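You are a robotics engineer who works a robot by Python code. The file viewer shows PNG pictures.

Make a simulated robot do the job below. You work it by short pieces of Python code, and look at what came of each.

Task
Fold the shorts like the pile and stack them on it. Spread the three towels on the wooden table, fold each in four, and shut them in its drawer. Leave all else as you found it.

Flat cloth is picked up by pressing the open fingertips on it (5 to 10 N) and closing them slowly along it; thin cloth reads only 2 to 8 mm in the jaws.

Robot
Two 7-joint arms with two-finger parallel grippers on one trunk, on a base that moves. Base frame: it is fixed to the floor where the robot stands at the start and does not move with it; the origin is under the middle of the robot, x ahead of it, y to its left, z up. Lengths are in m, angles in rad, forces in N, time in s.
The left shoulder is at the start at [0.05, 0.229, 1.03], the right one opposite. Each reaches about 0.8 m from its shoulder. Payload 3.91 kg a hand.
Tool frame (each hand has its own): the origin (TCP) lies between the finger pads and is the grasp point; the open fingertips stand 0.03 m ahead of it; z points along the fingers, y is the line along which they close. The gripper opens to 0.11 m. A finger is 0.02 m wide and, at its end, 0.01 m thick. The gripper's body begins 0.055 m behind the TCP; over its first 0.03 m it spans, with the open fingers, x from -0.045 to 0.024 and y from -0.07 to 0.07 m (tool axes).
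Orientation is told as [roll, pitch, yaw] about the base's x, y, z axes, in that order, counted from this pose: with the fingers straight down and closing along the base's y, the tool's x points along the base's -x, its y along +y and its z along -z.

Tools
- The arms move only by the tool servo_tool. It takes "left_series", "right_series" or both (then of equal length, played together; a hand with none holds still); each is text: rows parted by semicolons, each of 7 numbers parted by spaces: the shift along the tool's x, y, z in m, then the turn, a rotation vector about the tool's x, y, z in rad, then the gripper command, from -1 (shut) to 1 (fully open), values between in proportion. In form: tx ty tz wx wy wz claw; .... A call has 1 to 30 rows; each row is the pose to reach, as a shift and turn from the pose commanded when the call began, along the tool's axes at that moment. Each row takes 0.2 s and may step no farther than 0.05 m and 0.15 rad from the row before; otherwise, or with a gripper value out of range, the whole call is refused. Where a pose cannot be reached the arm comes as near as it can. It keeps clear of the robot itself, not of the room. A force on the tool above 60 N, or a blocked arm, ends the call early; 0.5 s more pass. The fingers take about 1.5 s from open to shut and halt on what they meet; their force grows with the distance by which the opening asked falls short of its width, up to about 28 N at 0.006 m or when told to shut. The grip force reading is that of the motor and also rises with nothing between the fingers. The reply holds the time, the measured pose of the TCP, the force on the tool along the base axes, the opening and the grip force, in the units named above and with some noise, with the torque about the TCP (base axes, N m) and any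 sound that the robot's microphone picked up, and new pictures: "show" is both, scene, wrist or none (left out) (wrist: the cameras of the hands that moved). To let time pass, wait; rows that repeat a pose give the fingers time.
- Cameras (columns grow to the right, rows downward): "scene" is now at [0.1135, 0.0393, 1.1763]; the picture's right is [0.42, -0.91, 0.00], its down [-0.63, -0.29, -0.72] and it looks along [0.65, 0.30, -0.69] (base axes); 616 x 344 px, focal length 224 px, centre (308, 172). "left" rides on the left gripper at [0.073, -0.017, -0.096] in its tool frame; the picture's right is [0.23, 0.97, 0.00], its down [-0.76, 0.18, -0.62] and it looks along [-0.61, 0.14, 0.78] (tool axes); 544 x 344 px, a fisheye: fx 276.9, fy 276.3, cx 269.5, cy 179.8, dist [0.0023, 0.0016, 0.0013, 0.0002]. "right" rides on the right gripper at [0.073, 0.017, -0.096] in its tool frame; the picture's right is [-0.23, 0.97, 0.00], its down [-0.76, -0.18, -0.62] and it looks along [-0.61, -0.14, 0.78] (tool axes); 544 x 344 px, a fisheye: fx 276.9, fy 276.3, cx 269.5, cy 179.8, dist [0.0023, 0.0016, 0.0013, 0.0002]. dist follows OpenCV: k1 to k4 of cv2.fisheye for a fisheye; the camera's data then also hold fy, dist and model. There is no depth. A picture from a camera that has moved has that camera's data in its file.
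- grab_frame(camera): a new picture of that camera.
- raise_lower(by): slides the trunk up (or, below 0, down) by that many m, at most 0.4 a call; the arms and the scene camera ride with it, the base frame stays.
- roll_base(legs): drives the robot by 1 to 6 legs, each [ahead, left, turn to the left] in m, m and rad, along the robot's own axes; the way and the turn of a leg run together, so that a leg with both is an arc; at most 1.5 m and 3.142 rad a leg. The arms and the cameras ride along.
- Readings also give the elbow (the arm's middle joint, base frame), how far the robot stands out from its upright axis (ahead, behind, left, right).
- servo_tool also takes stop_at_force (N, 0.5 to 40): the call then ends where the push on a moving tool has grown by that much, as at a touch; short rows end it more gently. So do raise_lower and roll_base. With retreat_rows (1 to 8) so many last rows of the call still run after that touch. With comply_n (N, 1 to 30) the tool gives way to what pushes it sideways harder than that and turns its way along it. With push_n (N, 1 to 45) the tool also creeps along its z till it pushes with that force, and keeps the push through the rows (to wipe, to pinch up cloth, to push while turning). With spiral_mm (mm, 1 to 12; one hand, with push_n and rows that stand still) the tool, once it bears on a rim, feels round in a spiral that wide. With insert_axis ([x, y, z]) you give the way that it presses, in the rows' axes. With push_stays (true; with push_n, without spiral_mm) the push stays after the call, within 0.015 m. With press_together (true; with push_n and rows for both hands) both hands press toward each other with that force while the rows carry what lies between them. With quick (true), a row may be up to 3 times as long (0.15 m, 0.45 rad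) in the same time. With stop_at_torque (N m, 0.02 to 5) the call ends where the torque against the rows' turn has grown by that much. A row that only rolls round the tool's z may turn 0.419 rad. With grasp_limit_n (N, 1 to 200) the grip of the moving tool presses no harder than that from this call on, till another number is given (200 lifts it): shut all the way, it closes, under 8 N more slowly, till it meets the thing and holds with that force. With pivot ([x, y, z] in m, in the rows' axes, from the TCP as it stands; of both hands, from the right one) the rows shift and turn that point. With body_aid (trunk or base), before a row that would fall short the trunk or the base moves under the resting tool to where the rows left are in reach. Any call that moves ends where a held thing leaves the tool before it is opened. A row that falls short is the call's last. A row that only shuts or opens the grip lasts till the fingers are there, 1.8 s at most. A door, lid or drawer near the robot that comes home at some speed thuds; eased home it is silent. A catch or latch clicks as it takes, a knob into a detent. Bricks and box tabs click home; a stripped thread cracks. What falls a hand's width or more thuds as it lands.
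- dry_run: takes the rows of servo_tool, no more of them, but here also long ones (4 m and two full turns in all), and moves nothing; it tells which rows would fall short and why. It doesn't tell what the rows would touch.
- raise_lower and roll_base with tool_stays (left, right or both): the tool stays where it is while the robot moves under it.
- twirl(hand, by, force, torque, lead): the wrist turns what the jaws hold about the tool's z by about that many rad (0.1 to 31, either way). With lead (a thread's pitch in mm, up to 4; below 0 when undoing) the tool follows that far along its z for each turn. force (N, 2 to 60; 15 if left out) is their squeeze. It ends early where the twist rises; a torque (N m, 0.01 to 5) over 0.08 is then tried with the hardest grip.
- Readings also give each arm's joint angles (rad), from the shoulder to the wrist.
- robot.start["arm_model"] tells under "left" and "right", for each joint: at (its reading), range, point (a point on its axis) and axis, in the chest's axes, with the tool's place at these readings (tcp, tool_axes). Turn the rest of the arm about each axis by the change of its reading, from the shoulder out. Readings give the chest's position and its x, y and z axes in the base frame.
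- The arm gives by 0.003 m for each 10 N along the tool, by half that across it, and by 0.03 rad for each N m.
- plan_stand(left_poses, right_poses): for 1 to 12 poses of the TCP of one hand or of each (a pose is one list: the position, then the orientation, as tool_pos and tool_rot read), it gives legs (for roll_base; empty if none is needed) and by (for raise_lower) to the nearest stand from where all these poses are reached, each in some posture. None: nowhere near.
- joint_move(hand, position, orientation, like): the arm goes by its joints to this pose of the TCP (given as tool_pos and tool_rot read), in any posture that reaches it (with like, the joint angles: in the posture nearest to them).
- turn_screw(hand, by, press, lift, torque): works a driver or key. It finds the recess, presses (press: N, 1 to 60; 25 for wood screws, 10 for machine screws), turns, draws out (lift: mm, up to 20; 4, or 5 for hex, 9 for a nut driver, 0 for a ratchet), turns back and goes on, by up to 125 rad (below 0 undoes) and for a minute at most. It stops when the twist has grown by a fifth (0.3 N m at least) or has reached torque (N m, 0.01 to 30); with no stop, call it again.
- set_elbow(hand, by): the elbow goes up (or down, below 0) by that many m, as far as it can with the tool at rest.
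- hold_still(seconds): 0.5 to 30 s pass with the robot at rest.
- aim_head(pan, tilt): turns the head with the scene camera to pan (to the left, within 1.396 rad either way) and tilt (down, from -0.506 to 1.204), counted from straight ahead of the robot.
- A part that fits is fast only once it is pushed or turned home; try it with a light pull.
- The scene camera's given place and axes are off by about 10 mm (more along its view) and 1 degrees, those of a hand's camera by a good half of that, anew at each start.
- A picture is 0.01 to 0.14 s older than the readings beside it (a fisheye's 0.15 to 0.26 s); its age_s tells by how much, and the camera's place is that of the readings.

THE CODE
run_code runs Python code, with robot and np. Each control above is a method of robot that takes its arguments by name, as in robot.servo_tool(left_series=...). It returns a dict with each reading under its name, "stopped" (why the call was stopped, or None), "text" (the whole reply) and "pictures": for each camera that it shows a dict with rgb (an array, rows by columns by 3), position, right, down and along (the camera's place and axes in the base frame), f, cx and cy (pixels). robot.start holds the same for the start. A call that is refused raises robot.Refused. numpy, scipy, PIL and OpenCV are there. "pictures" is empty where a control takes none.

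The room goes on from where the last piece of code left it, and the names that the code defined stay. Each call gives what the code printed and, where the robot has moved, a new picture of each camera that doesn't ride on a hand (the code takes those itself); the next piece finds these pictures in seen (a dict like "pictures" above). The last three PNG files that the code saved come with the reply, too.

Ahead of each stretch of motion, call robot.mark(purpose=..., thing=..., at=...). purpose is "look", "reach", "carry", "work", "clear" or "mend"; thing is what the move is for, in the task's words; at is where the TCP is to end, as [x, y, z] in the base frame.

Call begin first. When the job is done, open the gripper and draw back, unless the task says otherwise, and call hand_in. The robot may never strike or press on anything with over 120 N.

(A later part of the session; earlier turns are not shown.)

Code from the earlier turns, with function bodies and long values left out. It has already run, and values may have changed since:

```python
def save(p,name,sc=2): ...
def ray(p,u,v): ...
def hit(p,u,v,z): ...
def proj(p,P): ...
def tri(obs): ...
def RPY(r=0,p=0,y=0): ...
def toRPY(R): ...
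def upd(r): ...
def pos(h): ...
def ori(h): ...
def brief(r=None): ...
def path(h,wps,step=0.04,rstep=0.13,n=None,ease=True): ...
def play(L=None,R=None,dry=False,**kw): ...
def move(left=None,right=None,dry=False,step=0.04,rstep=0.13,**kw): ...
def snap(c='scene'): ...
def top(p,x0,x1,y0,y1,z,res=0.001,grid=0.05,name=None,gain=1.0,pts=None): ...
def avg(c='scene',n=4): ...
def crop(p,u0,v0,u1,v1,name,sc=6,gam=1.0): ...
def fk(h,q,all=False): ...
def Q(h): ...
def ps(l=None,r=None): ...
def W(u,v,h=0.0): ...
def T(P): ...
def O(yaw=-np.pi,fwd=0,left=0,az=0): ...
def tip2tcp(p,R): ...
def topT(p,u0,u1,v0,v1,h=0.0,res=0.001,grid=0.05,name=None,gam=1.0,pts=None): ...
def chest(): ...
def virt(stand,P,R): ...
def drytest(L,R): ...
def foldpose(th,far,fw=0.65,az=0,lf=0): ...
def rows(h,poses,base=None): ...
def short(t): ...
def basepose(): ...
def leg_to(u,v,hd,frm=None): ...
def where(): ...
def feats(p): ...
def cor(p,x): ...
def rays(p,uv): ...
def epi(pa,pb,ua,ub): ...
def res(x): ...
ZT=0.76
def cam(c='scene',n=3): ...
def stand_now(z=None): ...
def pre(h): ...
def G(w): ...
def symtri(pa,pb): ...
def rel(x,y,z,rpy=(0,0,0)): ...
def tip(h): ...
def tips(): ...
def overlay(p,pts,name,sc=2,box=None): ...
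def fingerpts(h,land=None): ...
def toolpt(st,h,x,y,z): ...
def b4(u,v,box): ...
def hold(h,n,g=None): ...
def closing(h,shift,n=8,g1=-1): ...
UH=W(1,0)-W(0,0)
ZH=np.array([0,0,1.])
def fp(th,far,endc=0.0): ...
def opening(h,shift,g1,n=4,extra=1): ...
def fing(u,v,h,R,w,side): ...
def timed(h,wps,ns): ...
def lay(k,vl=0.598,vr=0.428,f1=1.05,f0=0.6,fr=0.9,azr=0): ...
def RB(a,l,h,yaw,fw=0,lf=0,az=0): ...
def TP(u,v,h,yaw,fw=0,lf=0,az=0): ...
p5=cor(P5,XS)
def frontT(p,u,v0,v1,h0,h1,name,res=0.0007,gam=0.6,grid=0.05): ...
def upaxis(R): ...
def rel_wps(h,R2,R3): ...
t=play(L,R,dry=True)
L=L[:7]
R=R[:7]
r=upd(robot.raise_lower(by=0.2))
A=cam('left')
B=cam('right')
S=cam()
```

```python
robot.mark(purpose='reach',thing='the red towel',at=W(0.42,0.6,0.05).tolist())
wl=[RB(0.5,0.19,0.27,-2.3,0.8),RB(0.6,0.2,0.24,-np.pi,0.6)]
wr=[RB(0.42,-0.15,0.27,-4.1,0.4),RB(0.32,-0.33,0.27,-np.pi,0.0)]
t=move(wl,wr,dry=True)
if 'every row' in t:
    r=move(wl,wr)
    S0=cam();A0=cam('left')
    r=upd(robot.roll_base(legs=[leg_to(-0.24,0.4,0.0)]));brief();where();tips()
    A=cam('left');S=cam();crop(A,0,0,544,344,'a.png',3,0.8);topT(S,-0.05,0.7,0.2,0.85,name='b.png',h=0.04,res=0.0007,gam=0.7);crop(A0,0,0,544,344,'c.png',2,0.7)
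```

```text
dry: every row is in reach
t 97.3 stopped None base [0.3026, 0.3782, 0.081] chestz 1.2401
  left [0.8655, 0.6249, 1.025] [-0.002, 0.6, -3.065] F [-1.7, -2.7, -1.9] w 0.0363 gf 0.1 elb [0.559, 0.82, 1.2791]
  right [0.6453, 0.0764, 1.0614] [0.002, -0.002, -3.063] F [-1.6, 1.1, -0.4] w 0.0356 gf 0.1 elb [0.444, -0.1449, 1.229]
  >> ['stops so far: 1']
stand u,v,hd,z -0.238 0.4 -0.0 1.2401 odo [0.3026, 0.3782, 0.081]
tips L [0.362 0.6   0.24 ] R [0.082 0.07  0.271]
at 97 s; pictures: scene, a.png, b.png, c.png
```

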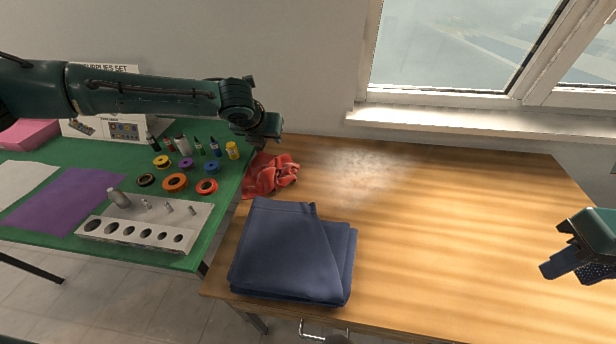

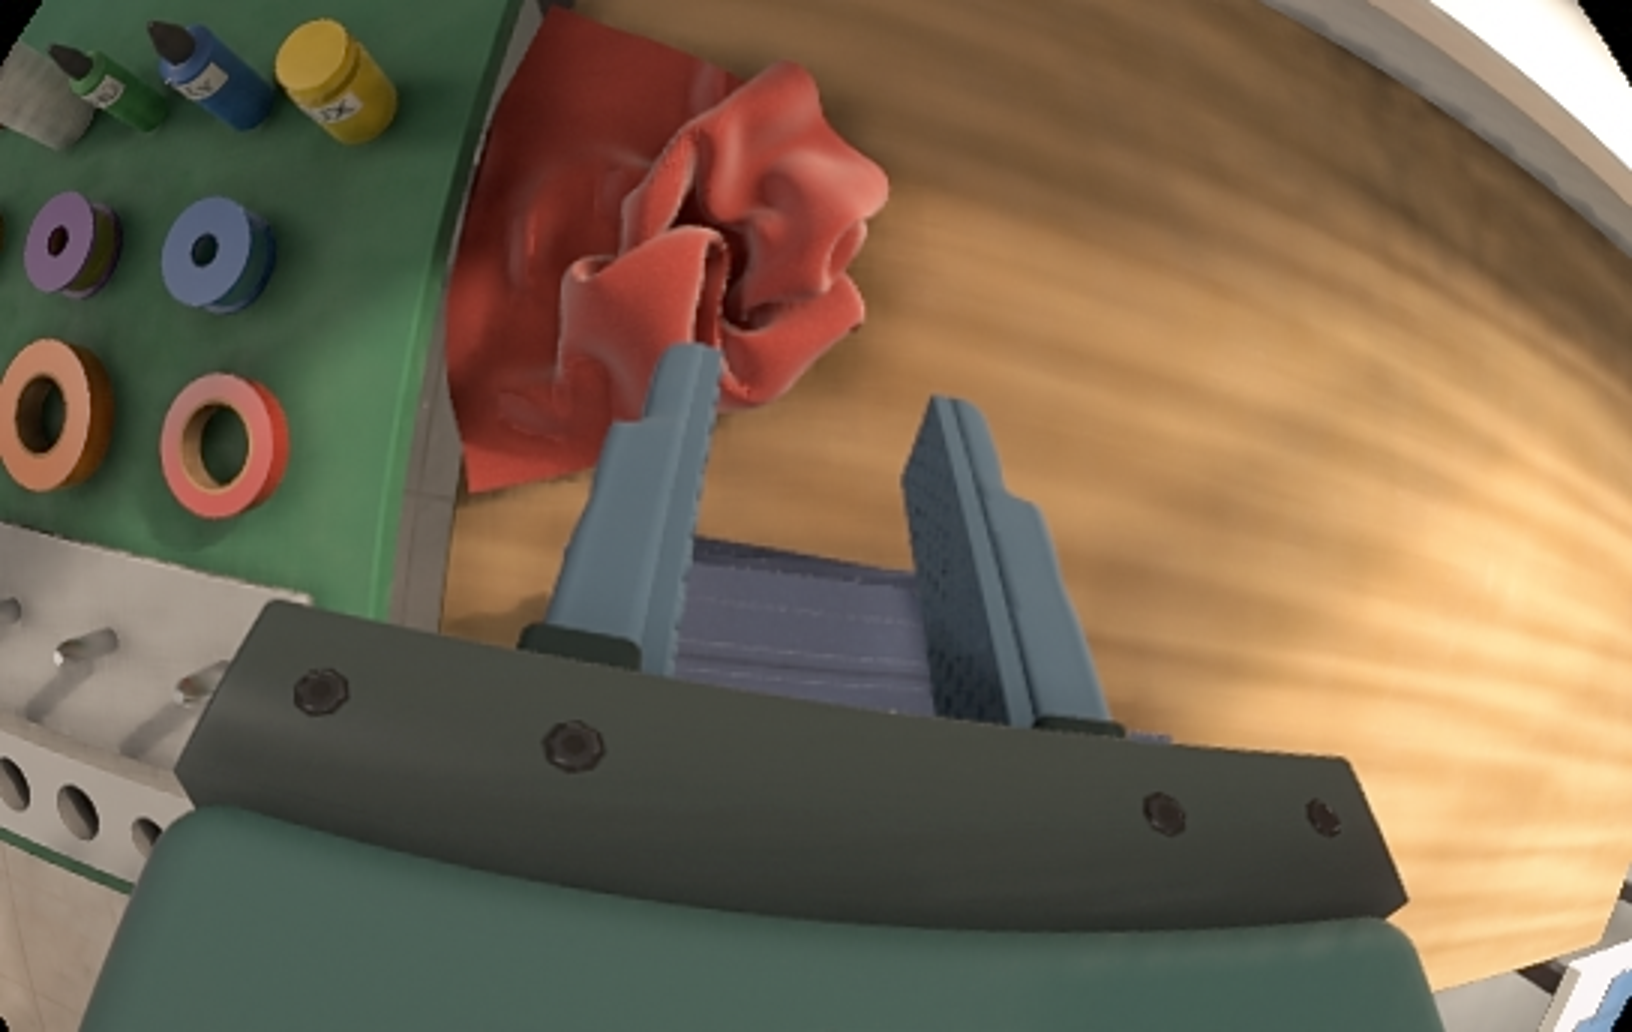

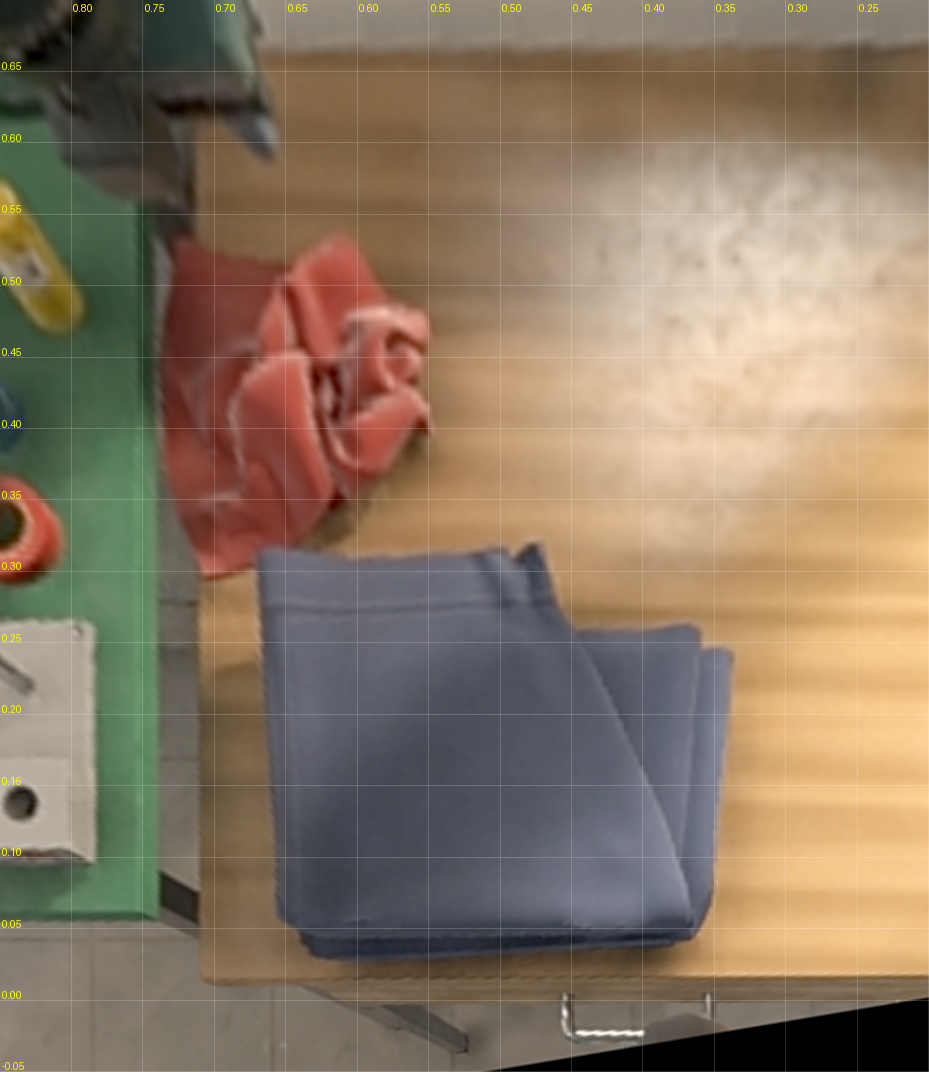

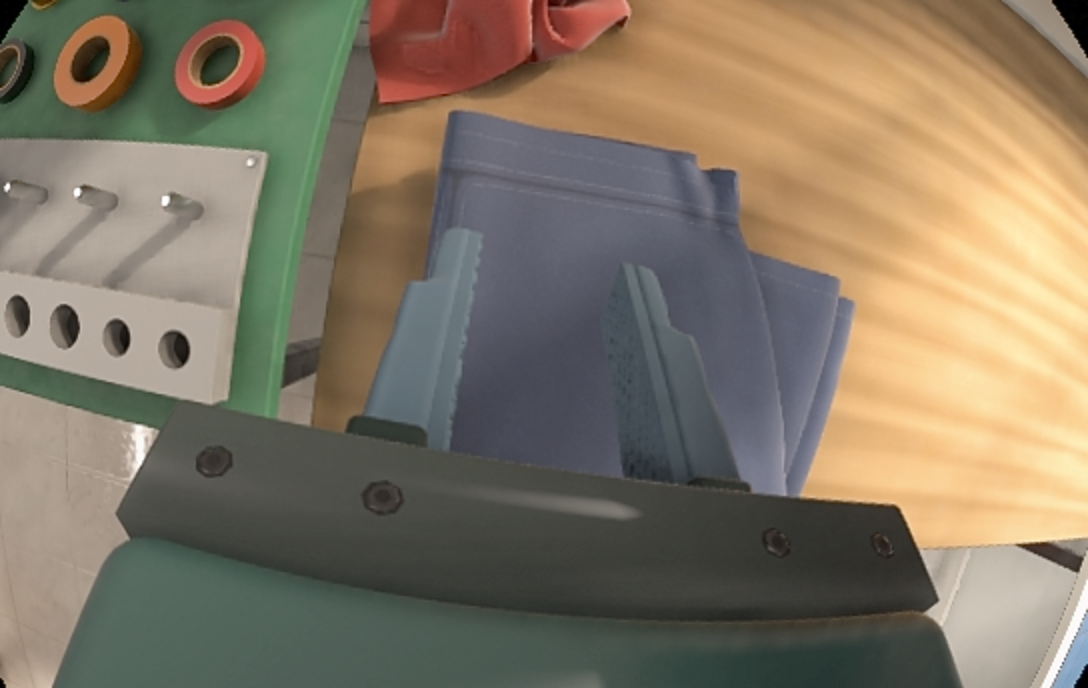

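```python
for q in((468,492),(590,468),(552,8),(445,350),(460,440)): print(T(hit(A,q[0]/3-.33,q[1]/3-.33,ZT+0.003)))
print('cornerA',T(tri([(A,155.7,163.7),(A0,189.5,51.3)])),'tape',T(tri([(A,218/3,442/3),(A0,216/2,60/2)])),'screw',T(tri([(A0,125,81),(S,208,205.5)])))
print('green corner',T(tri([(S,194.5,268),(p5,93,178)])))
topT(A,0.25,0.65,0.5,0.85,name='a.png',res=0.0005,h=0.003,gam=0.8)
```

```text
[0.317 0.725 0.003]
[0.338 0.668 0.003]
[0.566 0.743 0.003]
[0.381 0.749 0.003]
[0.341 0.733 0.003]
cornerA [0.317 0.724 0.002] tape [0.322 0.84  0.046] screw [0.248 0.791 0.052]
green corner [0.08  0.764 0.004]
at 97 s; pictures: a.png
```

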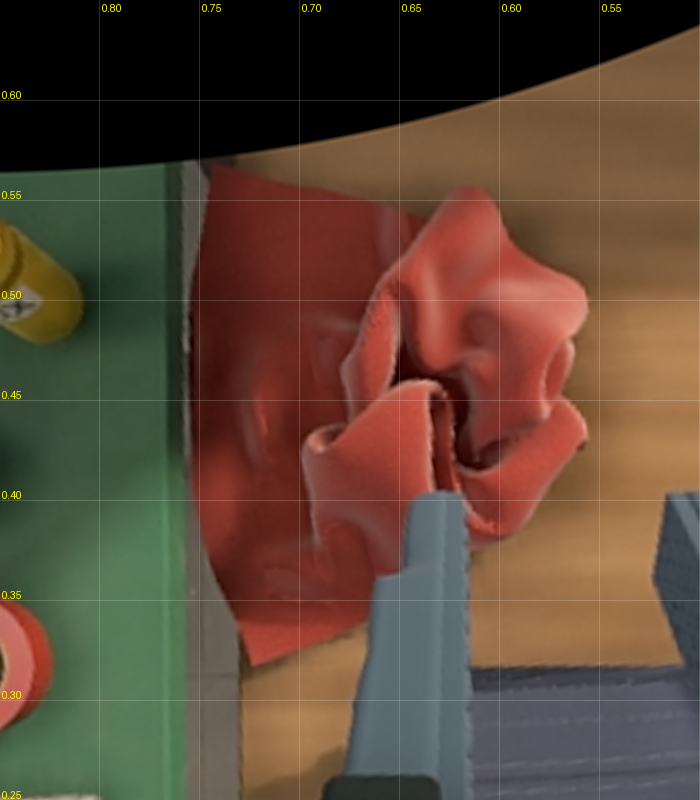

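```python
def corner_pose(c,ang,a,b,h,yaw):
    e1=np.array([np.cos(ang),np.sin(ang)]);e2=np.array([np.sin(ang),-np.cos(ang)]);q=np.array(c)+a*e1+b*e2
    return TP(q[0],q[1],h,yaw,0,0,ang)
g=corner_pose((0.317,0.725),0.35,0.02,0.017,0.03,-np.pi/2);g0=corner_pose((0.317,0.725),0.35,0.02,0.017,0.003,-np.pi/2)
wl=[(g[0]+0.09*ZH,O(-1.8,0.1,0,0.2)),(*g,G(0.034))]
t=move(wl+[g0],dry=True)
if 'every row' not in t:
    r=upd(robot.raise_lower(by=-0.09));t=move(wl+[g0],dry=True)
if 'every row' in t:
    r=move(wl);brief();tips()
    A=cam('left');overlay(A,fingerpts('left',0.002),'a.png',3)
```

```text
dry: every row is in reach
t 101.3 stopped None base [0.3031, 0.3781, 0.081] chestz 1.2405
  left [0.854, 0.7396, 0.8199] [0.004, 0.002, -1.141] F [-1.1, -1.8, -1.2] w 0.0347 gf 0.1 elb [0.587, 0.763, 1.1471]
  right [0.6453, 0.0764, 1.0616] [0.002, -0.002, -3.063] F [-1.8, 1.0, -0.6] w 0.0356 gf 0.0 elb [0.444, -0.1449, 1.2301]
  >> ["left joints allow a turn about the tool's z of: [1.92, -4.014]", 'stops so far: 1']
tips L [0.343 0.715 0.03 ] R [0.082 0.07  0.272]
at 101 s; pictures: scene, a.png
```

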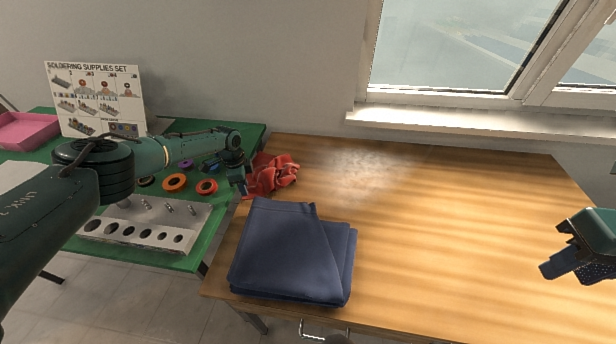

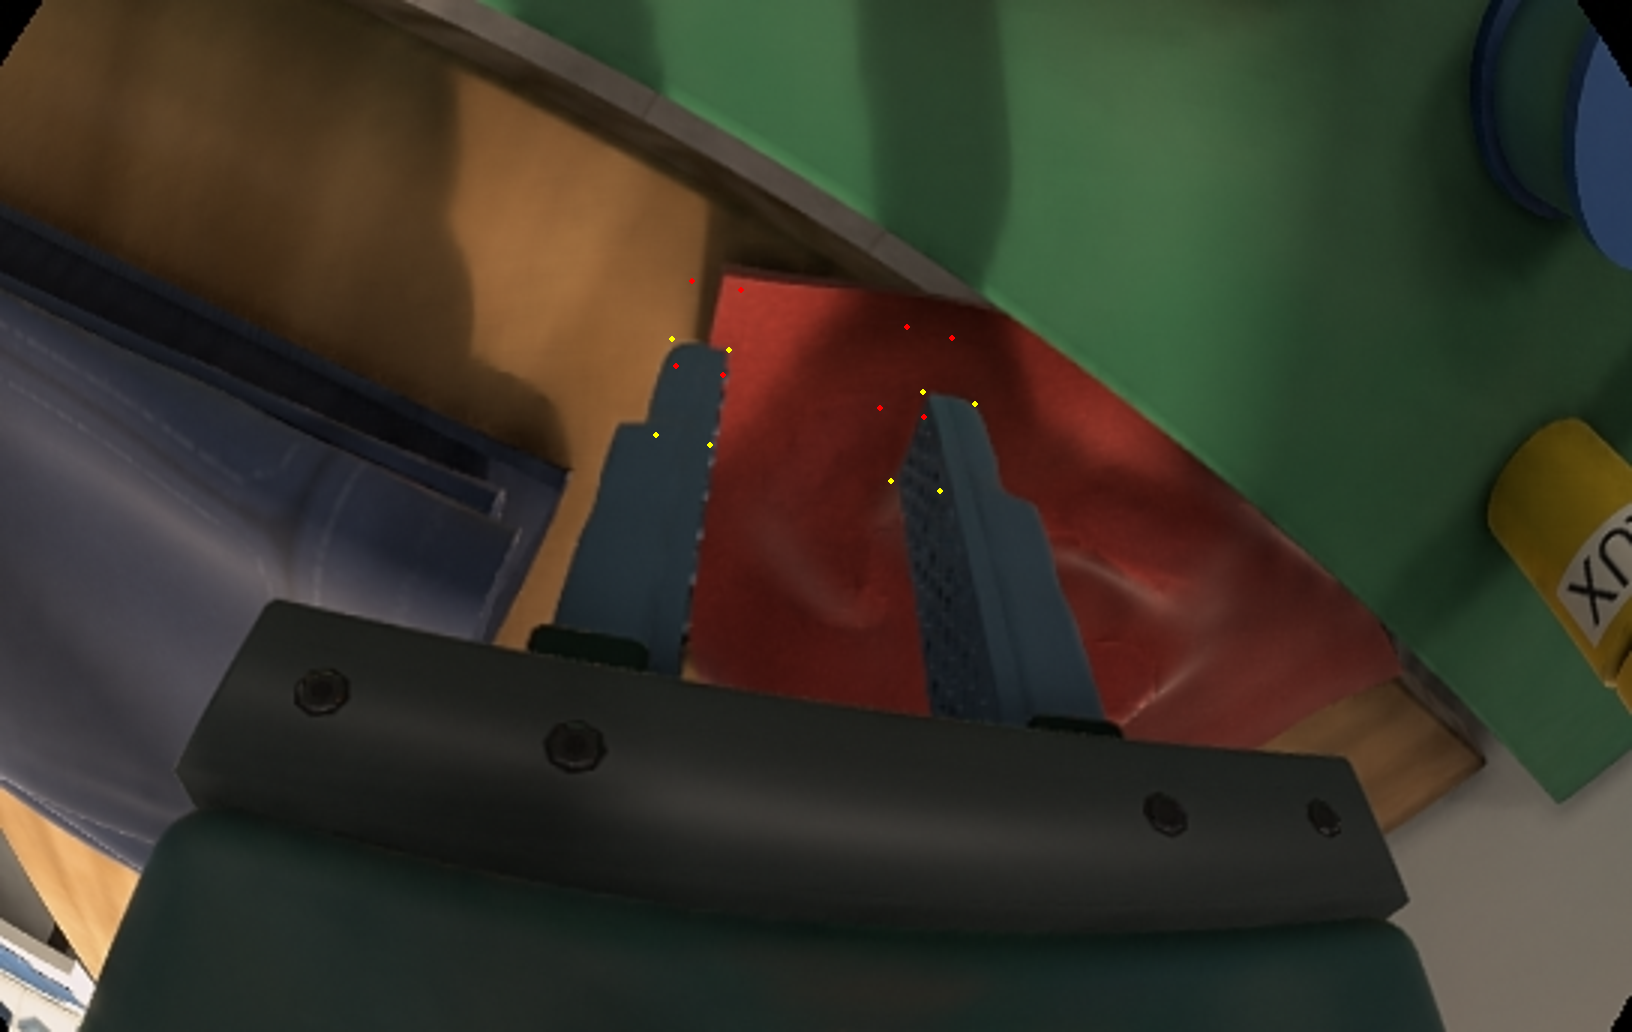

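```python
def pinch(hs,h0=0.011,F=7,n=7,shift=None,ns=6):
    a={}
    for h in hs:
        R=ori(h);low=abs(R[2,0])*0.01;a[h]=[(pos(h)-ZH*(tip(h)[2]-low-h0),R)]
    if max(tip(h)[2] for h in hs)>h0+0.004: move(**a)
    S_={}
    for h in hs:
        S_[h]=hold(h,ns)+closing(h,(shift or {}).get(h,[0,0,0]),n)
    r=play(S_.get('left'),S_.get('right'),push_n=F);brief();tips();return r
robot.mark(purpose='work',thing='the red towel',at=(pos('left')-0.027*ZH).tolist())
r=pinch(['left'])
robot.mark(purpose='carry',thing='the red towel',at=W(0.35,0.0,0.45).tolist())
r=move([TP(0.35,0.705,0.06,-np.pi/2,0,0,0.35)]);brief()
A=cam('left');S=cam();save(A,'a.png');crop(S,200,110,360,250,'b.png',6,0.8)
```

```text
t 106.8 stopped None base [0.3002, 0.3795, 0.077] chestz 1.2408
  left [0.8549, 0.7404, 0.7939] [0.007, -0.009, -1.139] F [-1.0, -2.2, 8.1] w 0.0036 gf 27.6 elb [0.589, 0.7439, 1.127]
  right [0.6446, 0.0758, 1.0618] [0.002, 0.0, -3.063] F [-1.7, 1.0, -0.2] w 0.0356 gf 0.0 elb [0.444, -0.1449, 1.2301]
  >> ["left joints allow a turn about the tool's z of: [1.92, -4.014]", 'stops so far: 1']
tips L [0.344 0.715 0.004] R [0.081 0.07  0.272]
t 107.8 stopped None base [0.3001, 0.3795, 0.077] chestz 1.2407
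  left [0.8606, 0.7307, 0.8456] [-0.005, 0.005, -1.149] F [-1.2, -2.0, -1.6] w 0.0036 gf 28.1 elb [0.59, 0.7651, 1.1579]
  right [0.6451, 0.0762, 1.0618] [0.002, -0.002, -3.063] F [-1.6, 1.0, -0.3] w 0.0356 gf 0.0 elb [0.444, -0.1449, 1.2301]
  >> ["left joints allow a turn about the tool's z of: [1.92, -4.014]", 'stops so far: 1']
at 108 s; pictures: scene, a.png, b.png
```

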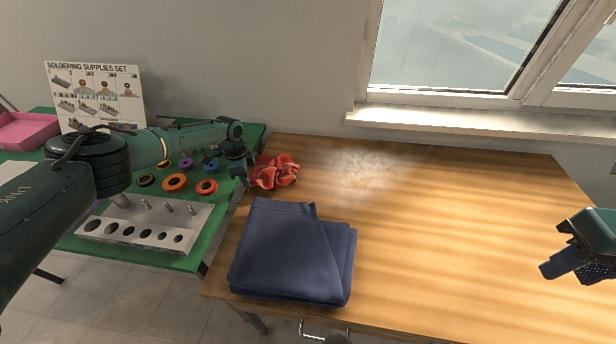

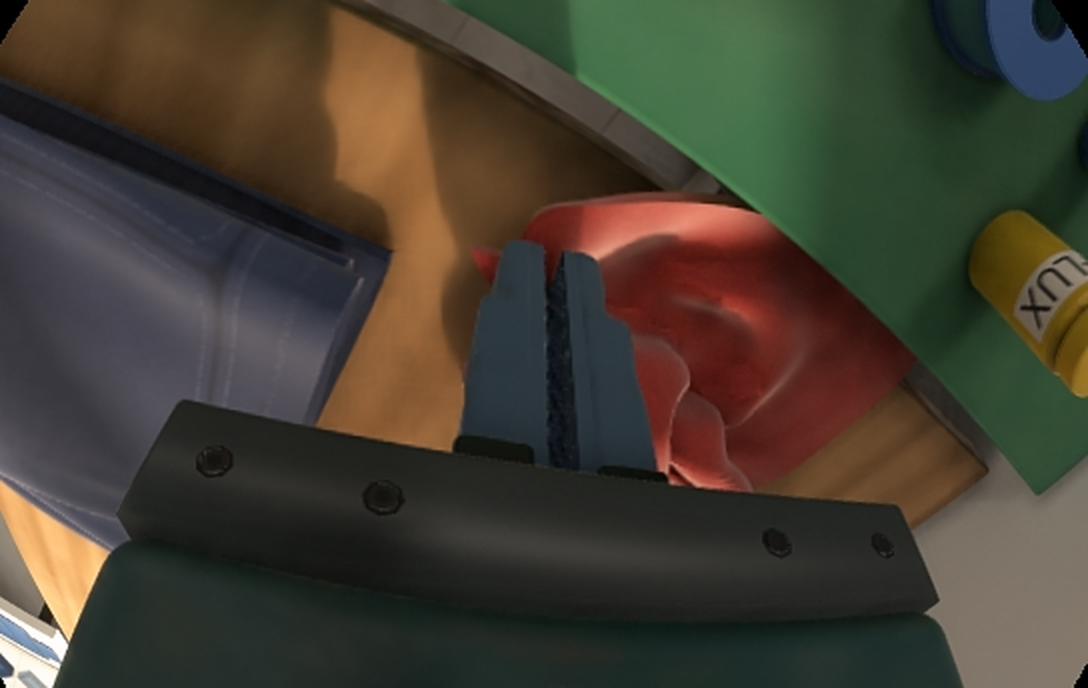

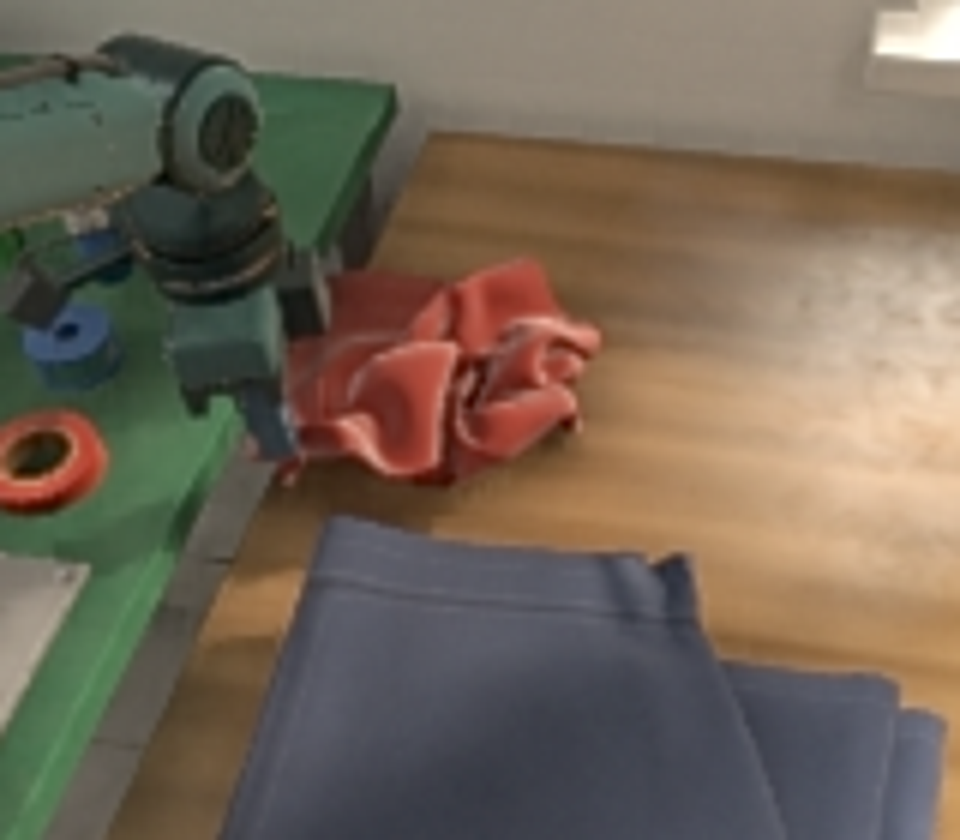

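```python
wl=[TP(0.41,0.66,0.2,-1.7,0.35,0,0.1),TP(0.43,0.56,0.38,-2.5,0.7),TP(0.42,0.42,0.55,-np.pi,1.0,0,-0.2)]
t=move(wl,dry=True,step=0.035)
if 'every row' in t:
    r=move(wl,step=0.035);brief();tips()
    r=upd(robot.aim_head(pan=0.0,tilt=0.6))
    A=cam('left');S=cam();save(A,'a.png');save(S,'b.png',3)
```

```text
dry: every row is in reach
t 112.5 stopped None base [0.3001, 0.3796, 0.077] chestz 1.2402
  left [0.9324, 0.4535, 1.3258] [-0.007, 1.002, 3.018] F [-1.4, -2.5, -1.9] w 0.003 gf 27.6 elb [0.5869, 0.7051, 1.3921]
  right [0.6454, 0.0762, 1.0614] [0.002, -0.002, -3.063] F [-1.9, 0.8, -0.6] w 0.0356 gf 0.1 elb [0.4441, -0.1449, 1.229]
  >> ["left joints allow a turn about the tool's z of: [0.873, -6.109]", 'stops so far: 1']
tips L [0.423 0.419 0.55 ] R [0.082 0.07  0.271]
at 114 s; pictures: scene, a.png, b.png
```

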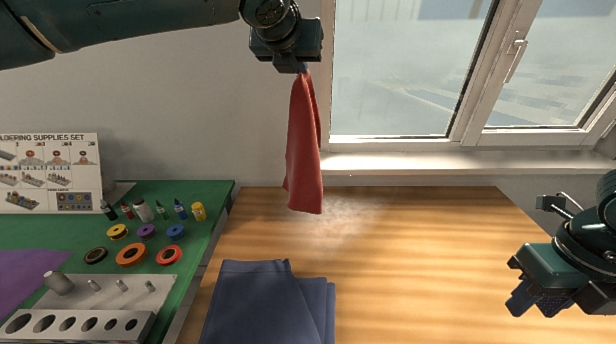

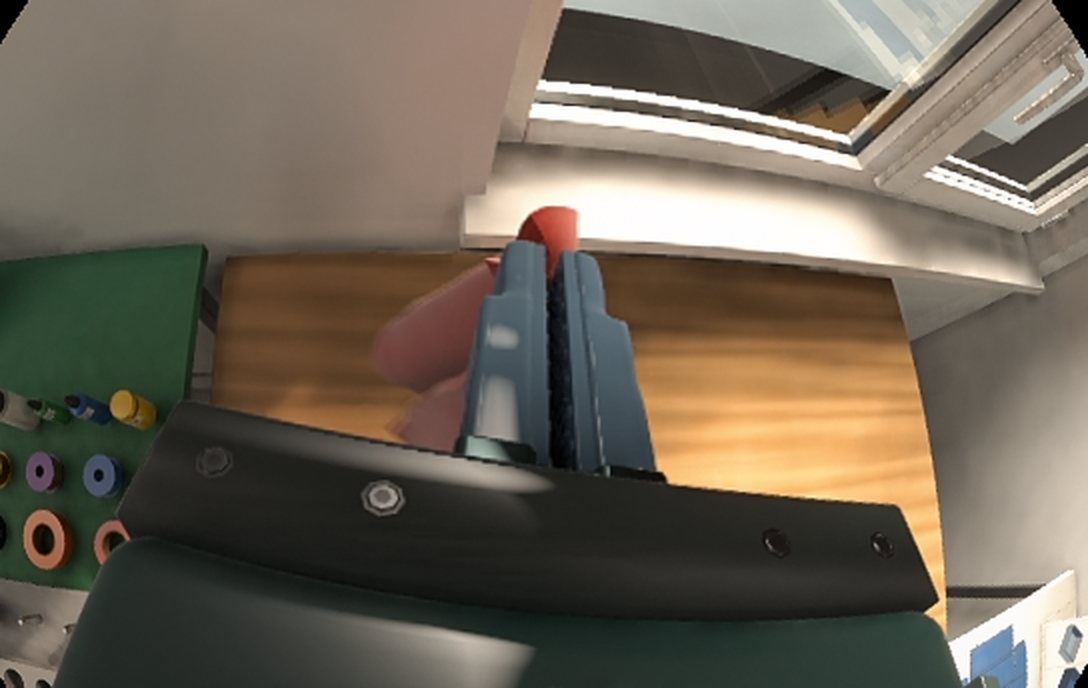

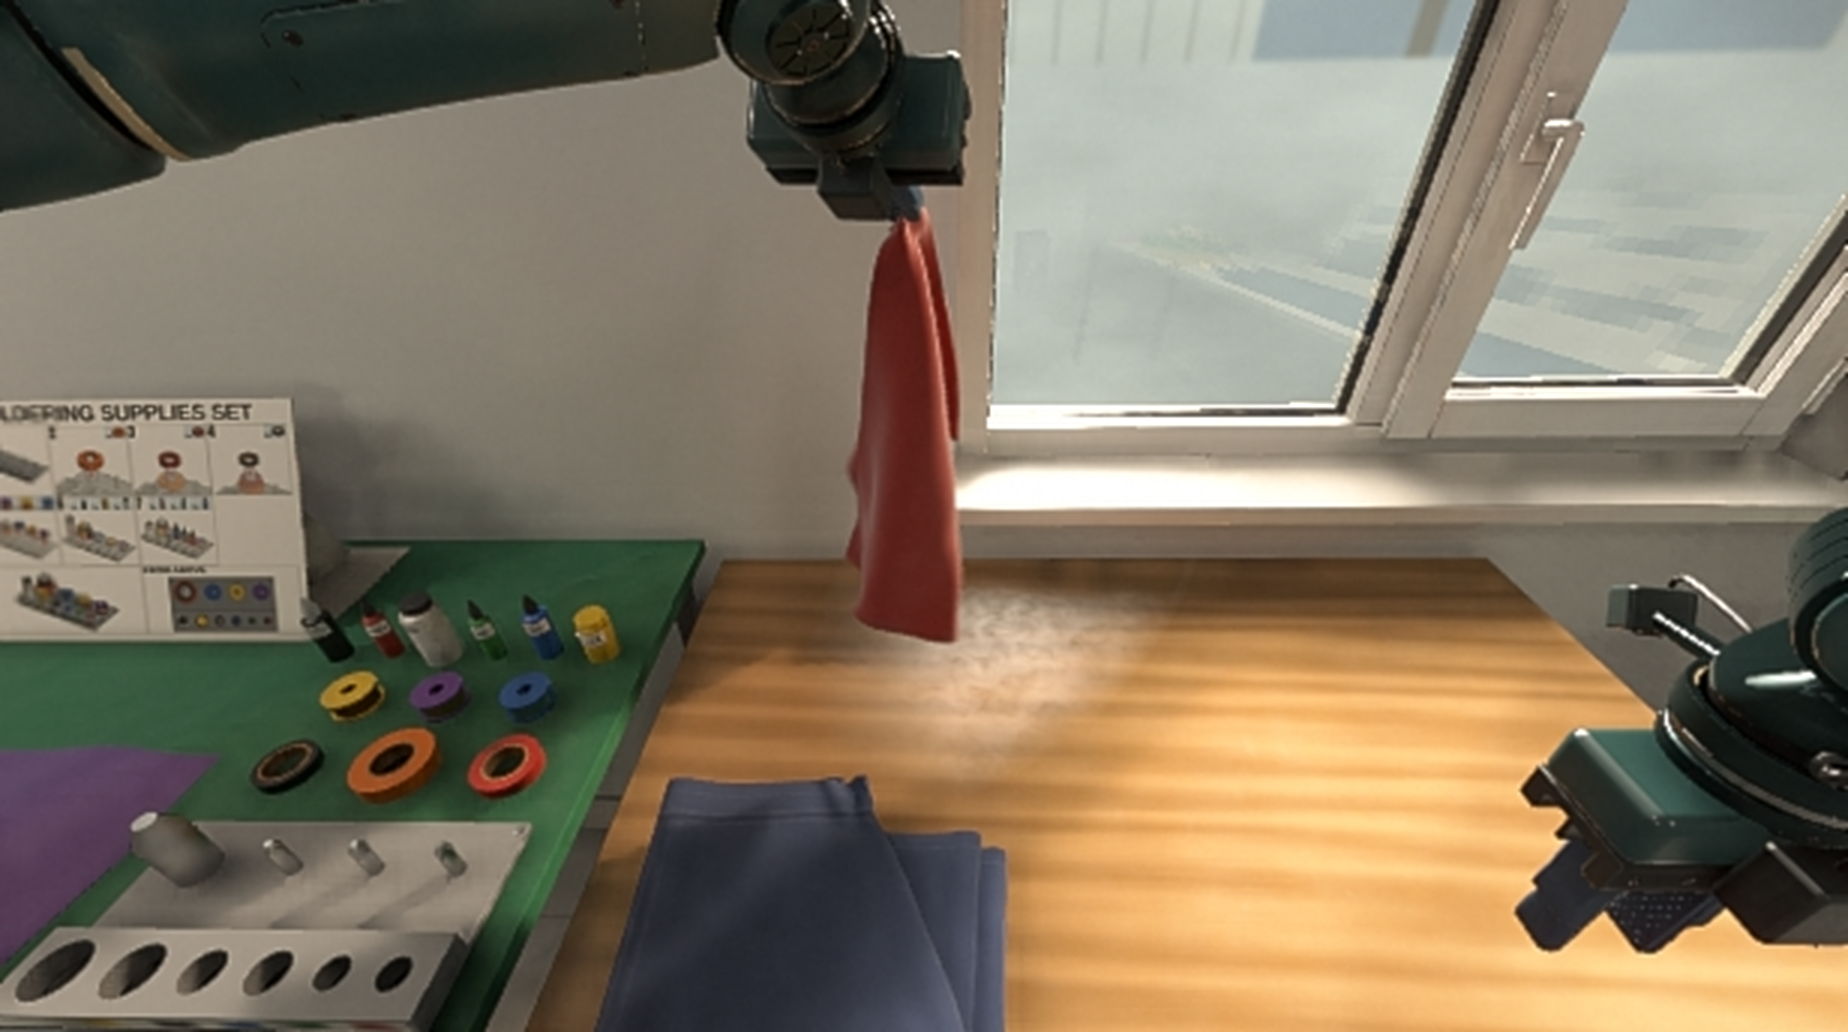

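```python
frontT(S,0.43,0.25,0.6,0.0,0.62,'c.png',gam=0.7)
r=upd(robot.roll_base(legs=[leg_to(-0.24,-0.02,0.0)]));print(r['stopped']);where()
wl=[RB(0.52,0.07,0.55,-np.pi,1.0,0,-0.25)]
wr=[RB(0.42,-0.24,0.3,-2.4,0,0.5),RB(0.5,-0.1,0.33,-np.pi/2,0,1.2)]
t=move(wl,wr,dry=True)
if 'every row' in t:
    robot.mark(purpose='reach',thing='the red towel',at=wr[-1][0].tolist())
    r=move(wl,wr);robot.hold_still(seconds=1.0);brief();tips();print(Q('right'))
    A=cam('left');B=cam('right');S=cam();save(B,'a.png',3);crop(S,200,0,420,280,'b.png',4,0.7)
```

```text
None
stand u,v,hd,z -0.238 -0.025 0.009 1.2401 odo [0.3361, -0.0437, 0.088]
dry: every row is in reach
t 124.6 stopped None base [0.3361, -0.0436, 0.09] chestz 1.24
  left [0.8208, 0.0777, 1.3258] [0.003, 1.002, 2.981] F [-1.4, -2.5, -1.8] w 0.003 gf 28.8 elb [0.548, 0.3799, 1.402]
  right [0.8427, -0.1265, 1.1011] [0.002, 1.197, -1.484] F [-0.5, -0.2, 0.0] w 0.0356 gf 0.0 elb [0.6102, -0.4661, 1.1211]
  >> ["left joints allow a turn about the tool's z of: [1.047, -5.411]", "right joints allow a turn about the tool's z of: [5.061, -1.92]", 'stops so far: 1']
tips L [0.282 0.052 0.55 ] R [ 0.263 -0.12   0.33 ]
[ 0.949  0.824 -0.876  1.567 -0.937  1.141 -1.154]
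at 126 s; pictures: scene, c.png, a.png, b.png
```

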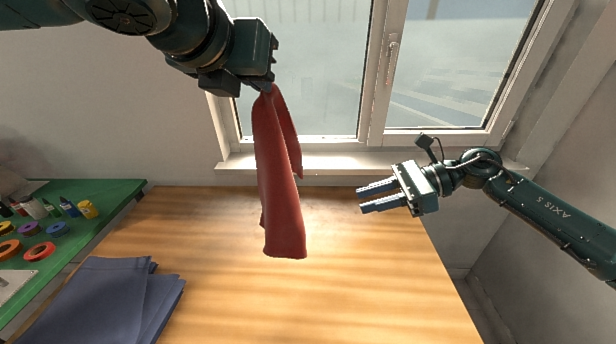

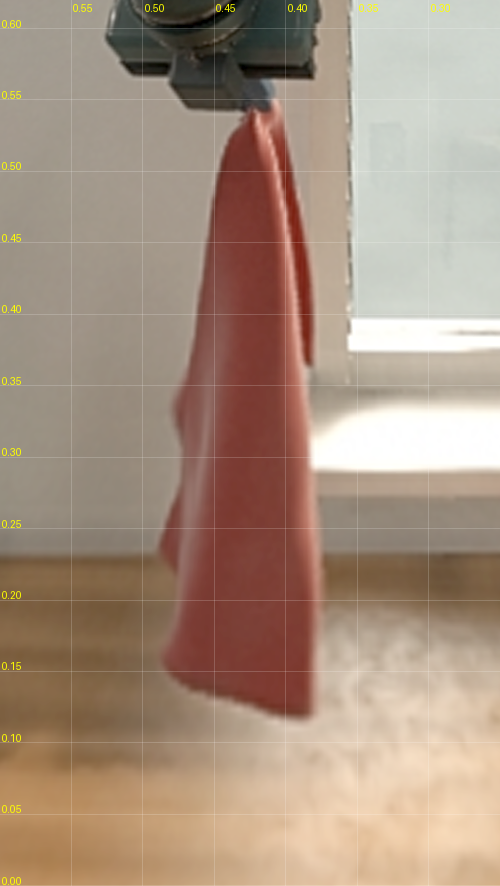

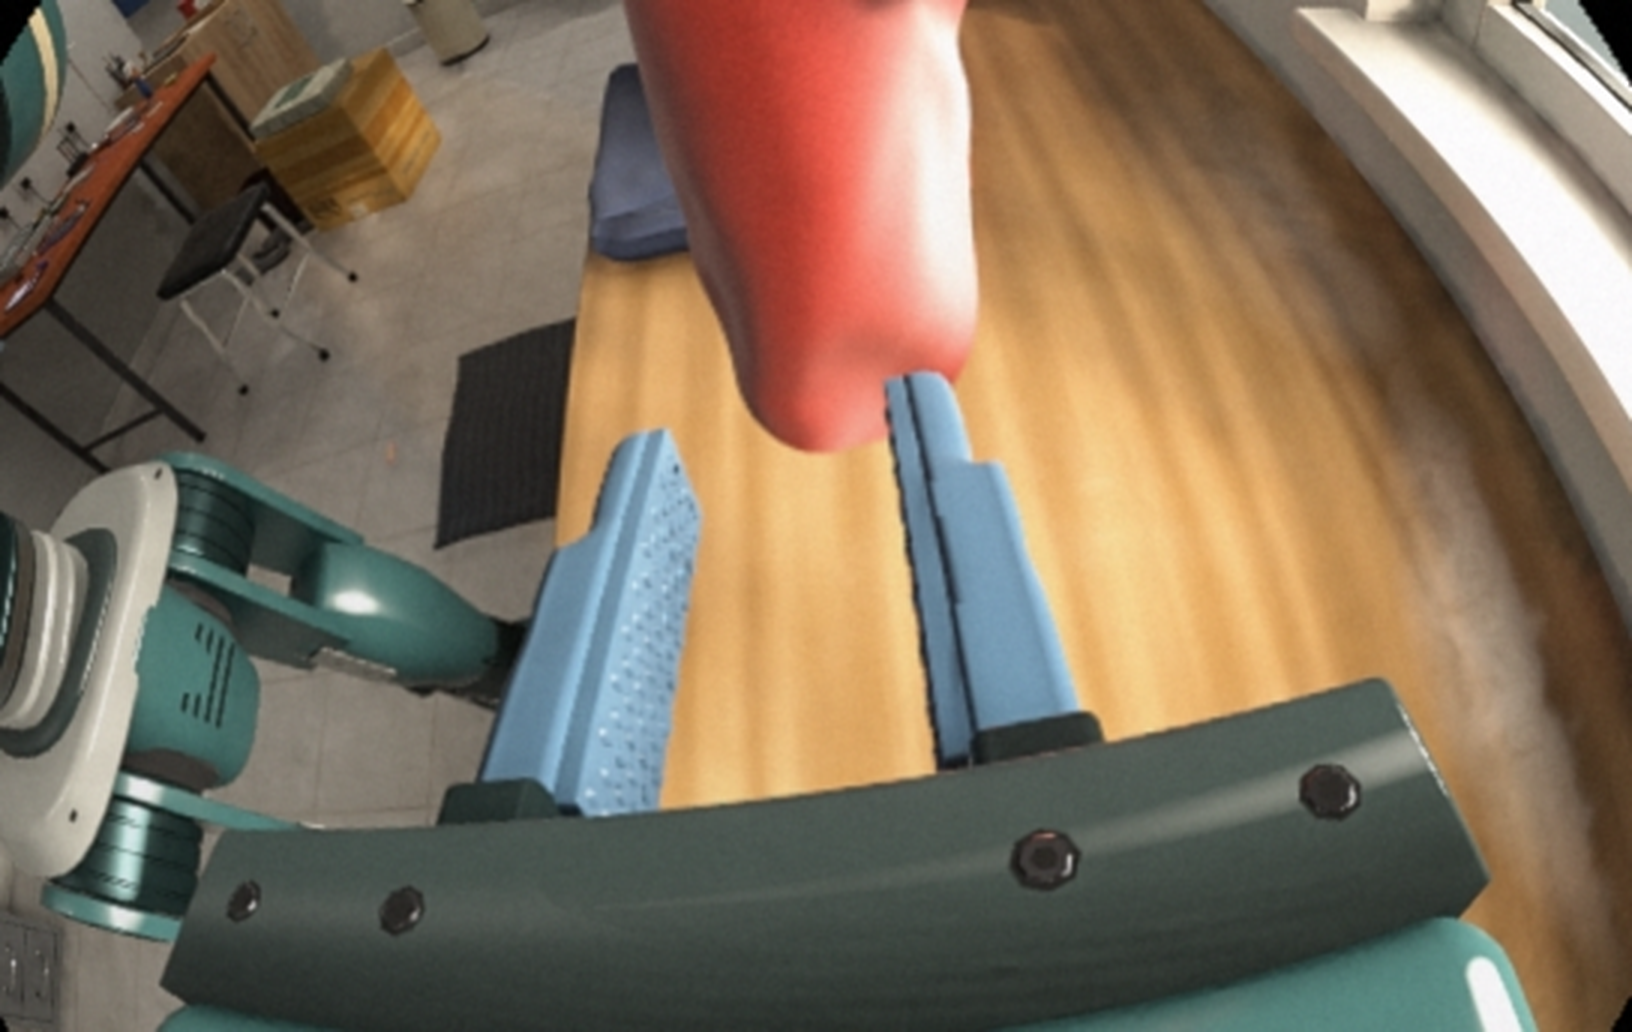

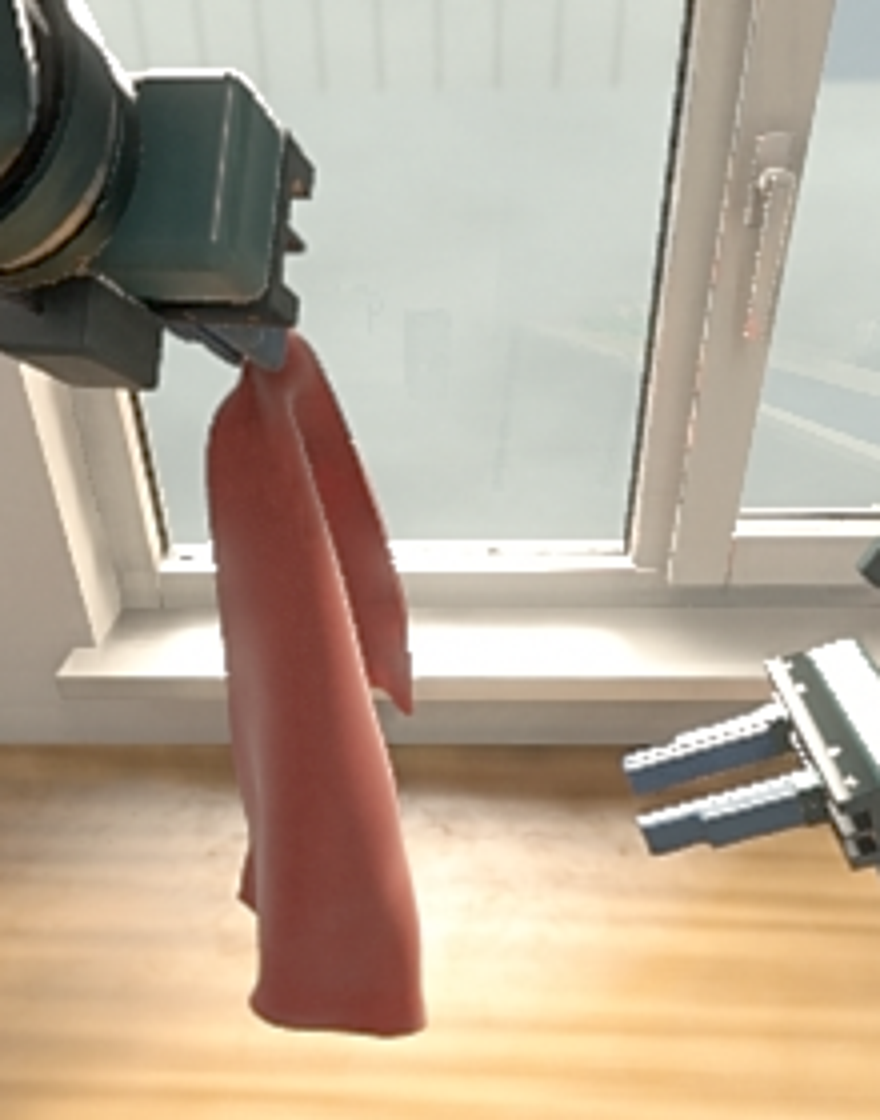

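```python
def onsphere(p,u,v,c,rad):
    d=ray(p,u,v);o=np.array(p['position']);b=(c-o)@d;D=b*b-((c-o)@(c-o)-rad**2)
    return [T(o+d*(b+s*np.sqrt(max(D,0)))) for s in(-1,1)],np.sqrt(max((c-o)@(c-o)-b*b,0))
tA=pos('left')+0.03*ori('left')[:,2]
print(onsphere(S,302,178,tA,0.235),onsphere(S,302,178,tA,0.25))
wr=[TP(0.32,-0.085,0.34,-np.pi/2,0,1.45)+(G(0.06),)]
t=move(None,wr,dry=True)
if 'every row' in t:
    r=move(None,wr);brief();tips()
    B=cam('right');S=cam();save(B,'a.png',3);crop(S,220,40,420,280,'b.png',4,0.7)
```

```text
([array([ 0.057, -0.018,  0.538]), array([0.34 , 0.004, 0.327])], np.float64(0.15493463689039244)) ([array([ 0.042, -0.019,  0.549]), array([0.356, 0.005, 0.316])], np.float64(0.15493463689039244))
dry: every row is in reach
t 129.2 stopped None base [0.3361, -0.0435, 0.088] chestz 1.24
  left [0.8207, 0.0775, 1.3257] [0.002, 1.002, 2.979] F [-1.4, -2.5, -2.0] w 0.003 gf 27.7 elb [0.548, 0.3799, 1.402]
  right [0.8972, -0.0889, 1.1033] [-0.028, 1.454, -1.517] F [-0.2, 0.0, -0.3] w 0.0604 gf 0.0 elb [0.6422, -0.403, 1.093]
  >> ["right joints allow a turn about the tool's z of: [5.236, -1.745]", 'stops so far: 1']
tips L [0.282 0.051 0.55 ] R [ 0.32  -0.085  0.34 ]
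at 129 s; pictures: scene, a.png, b.png
```

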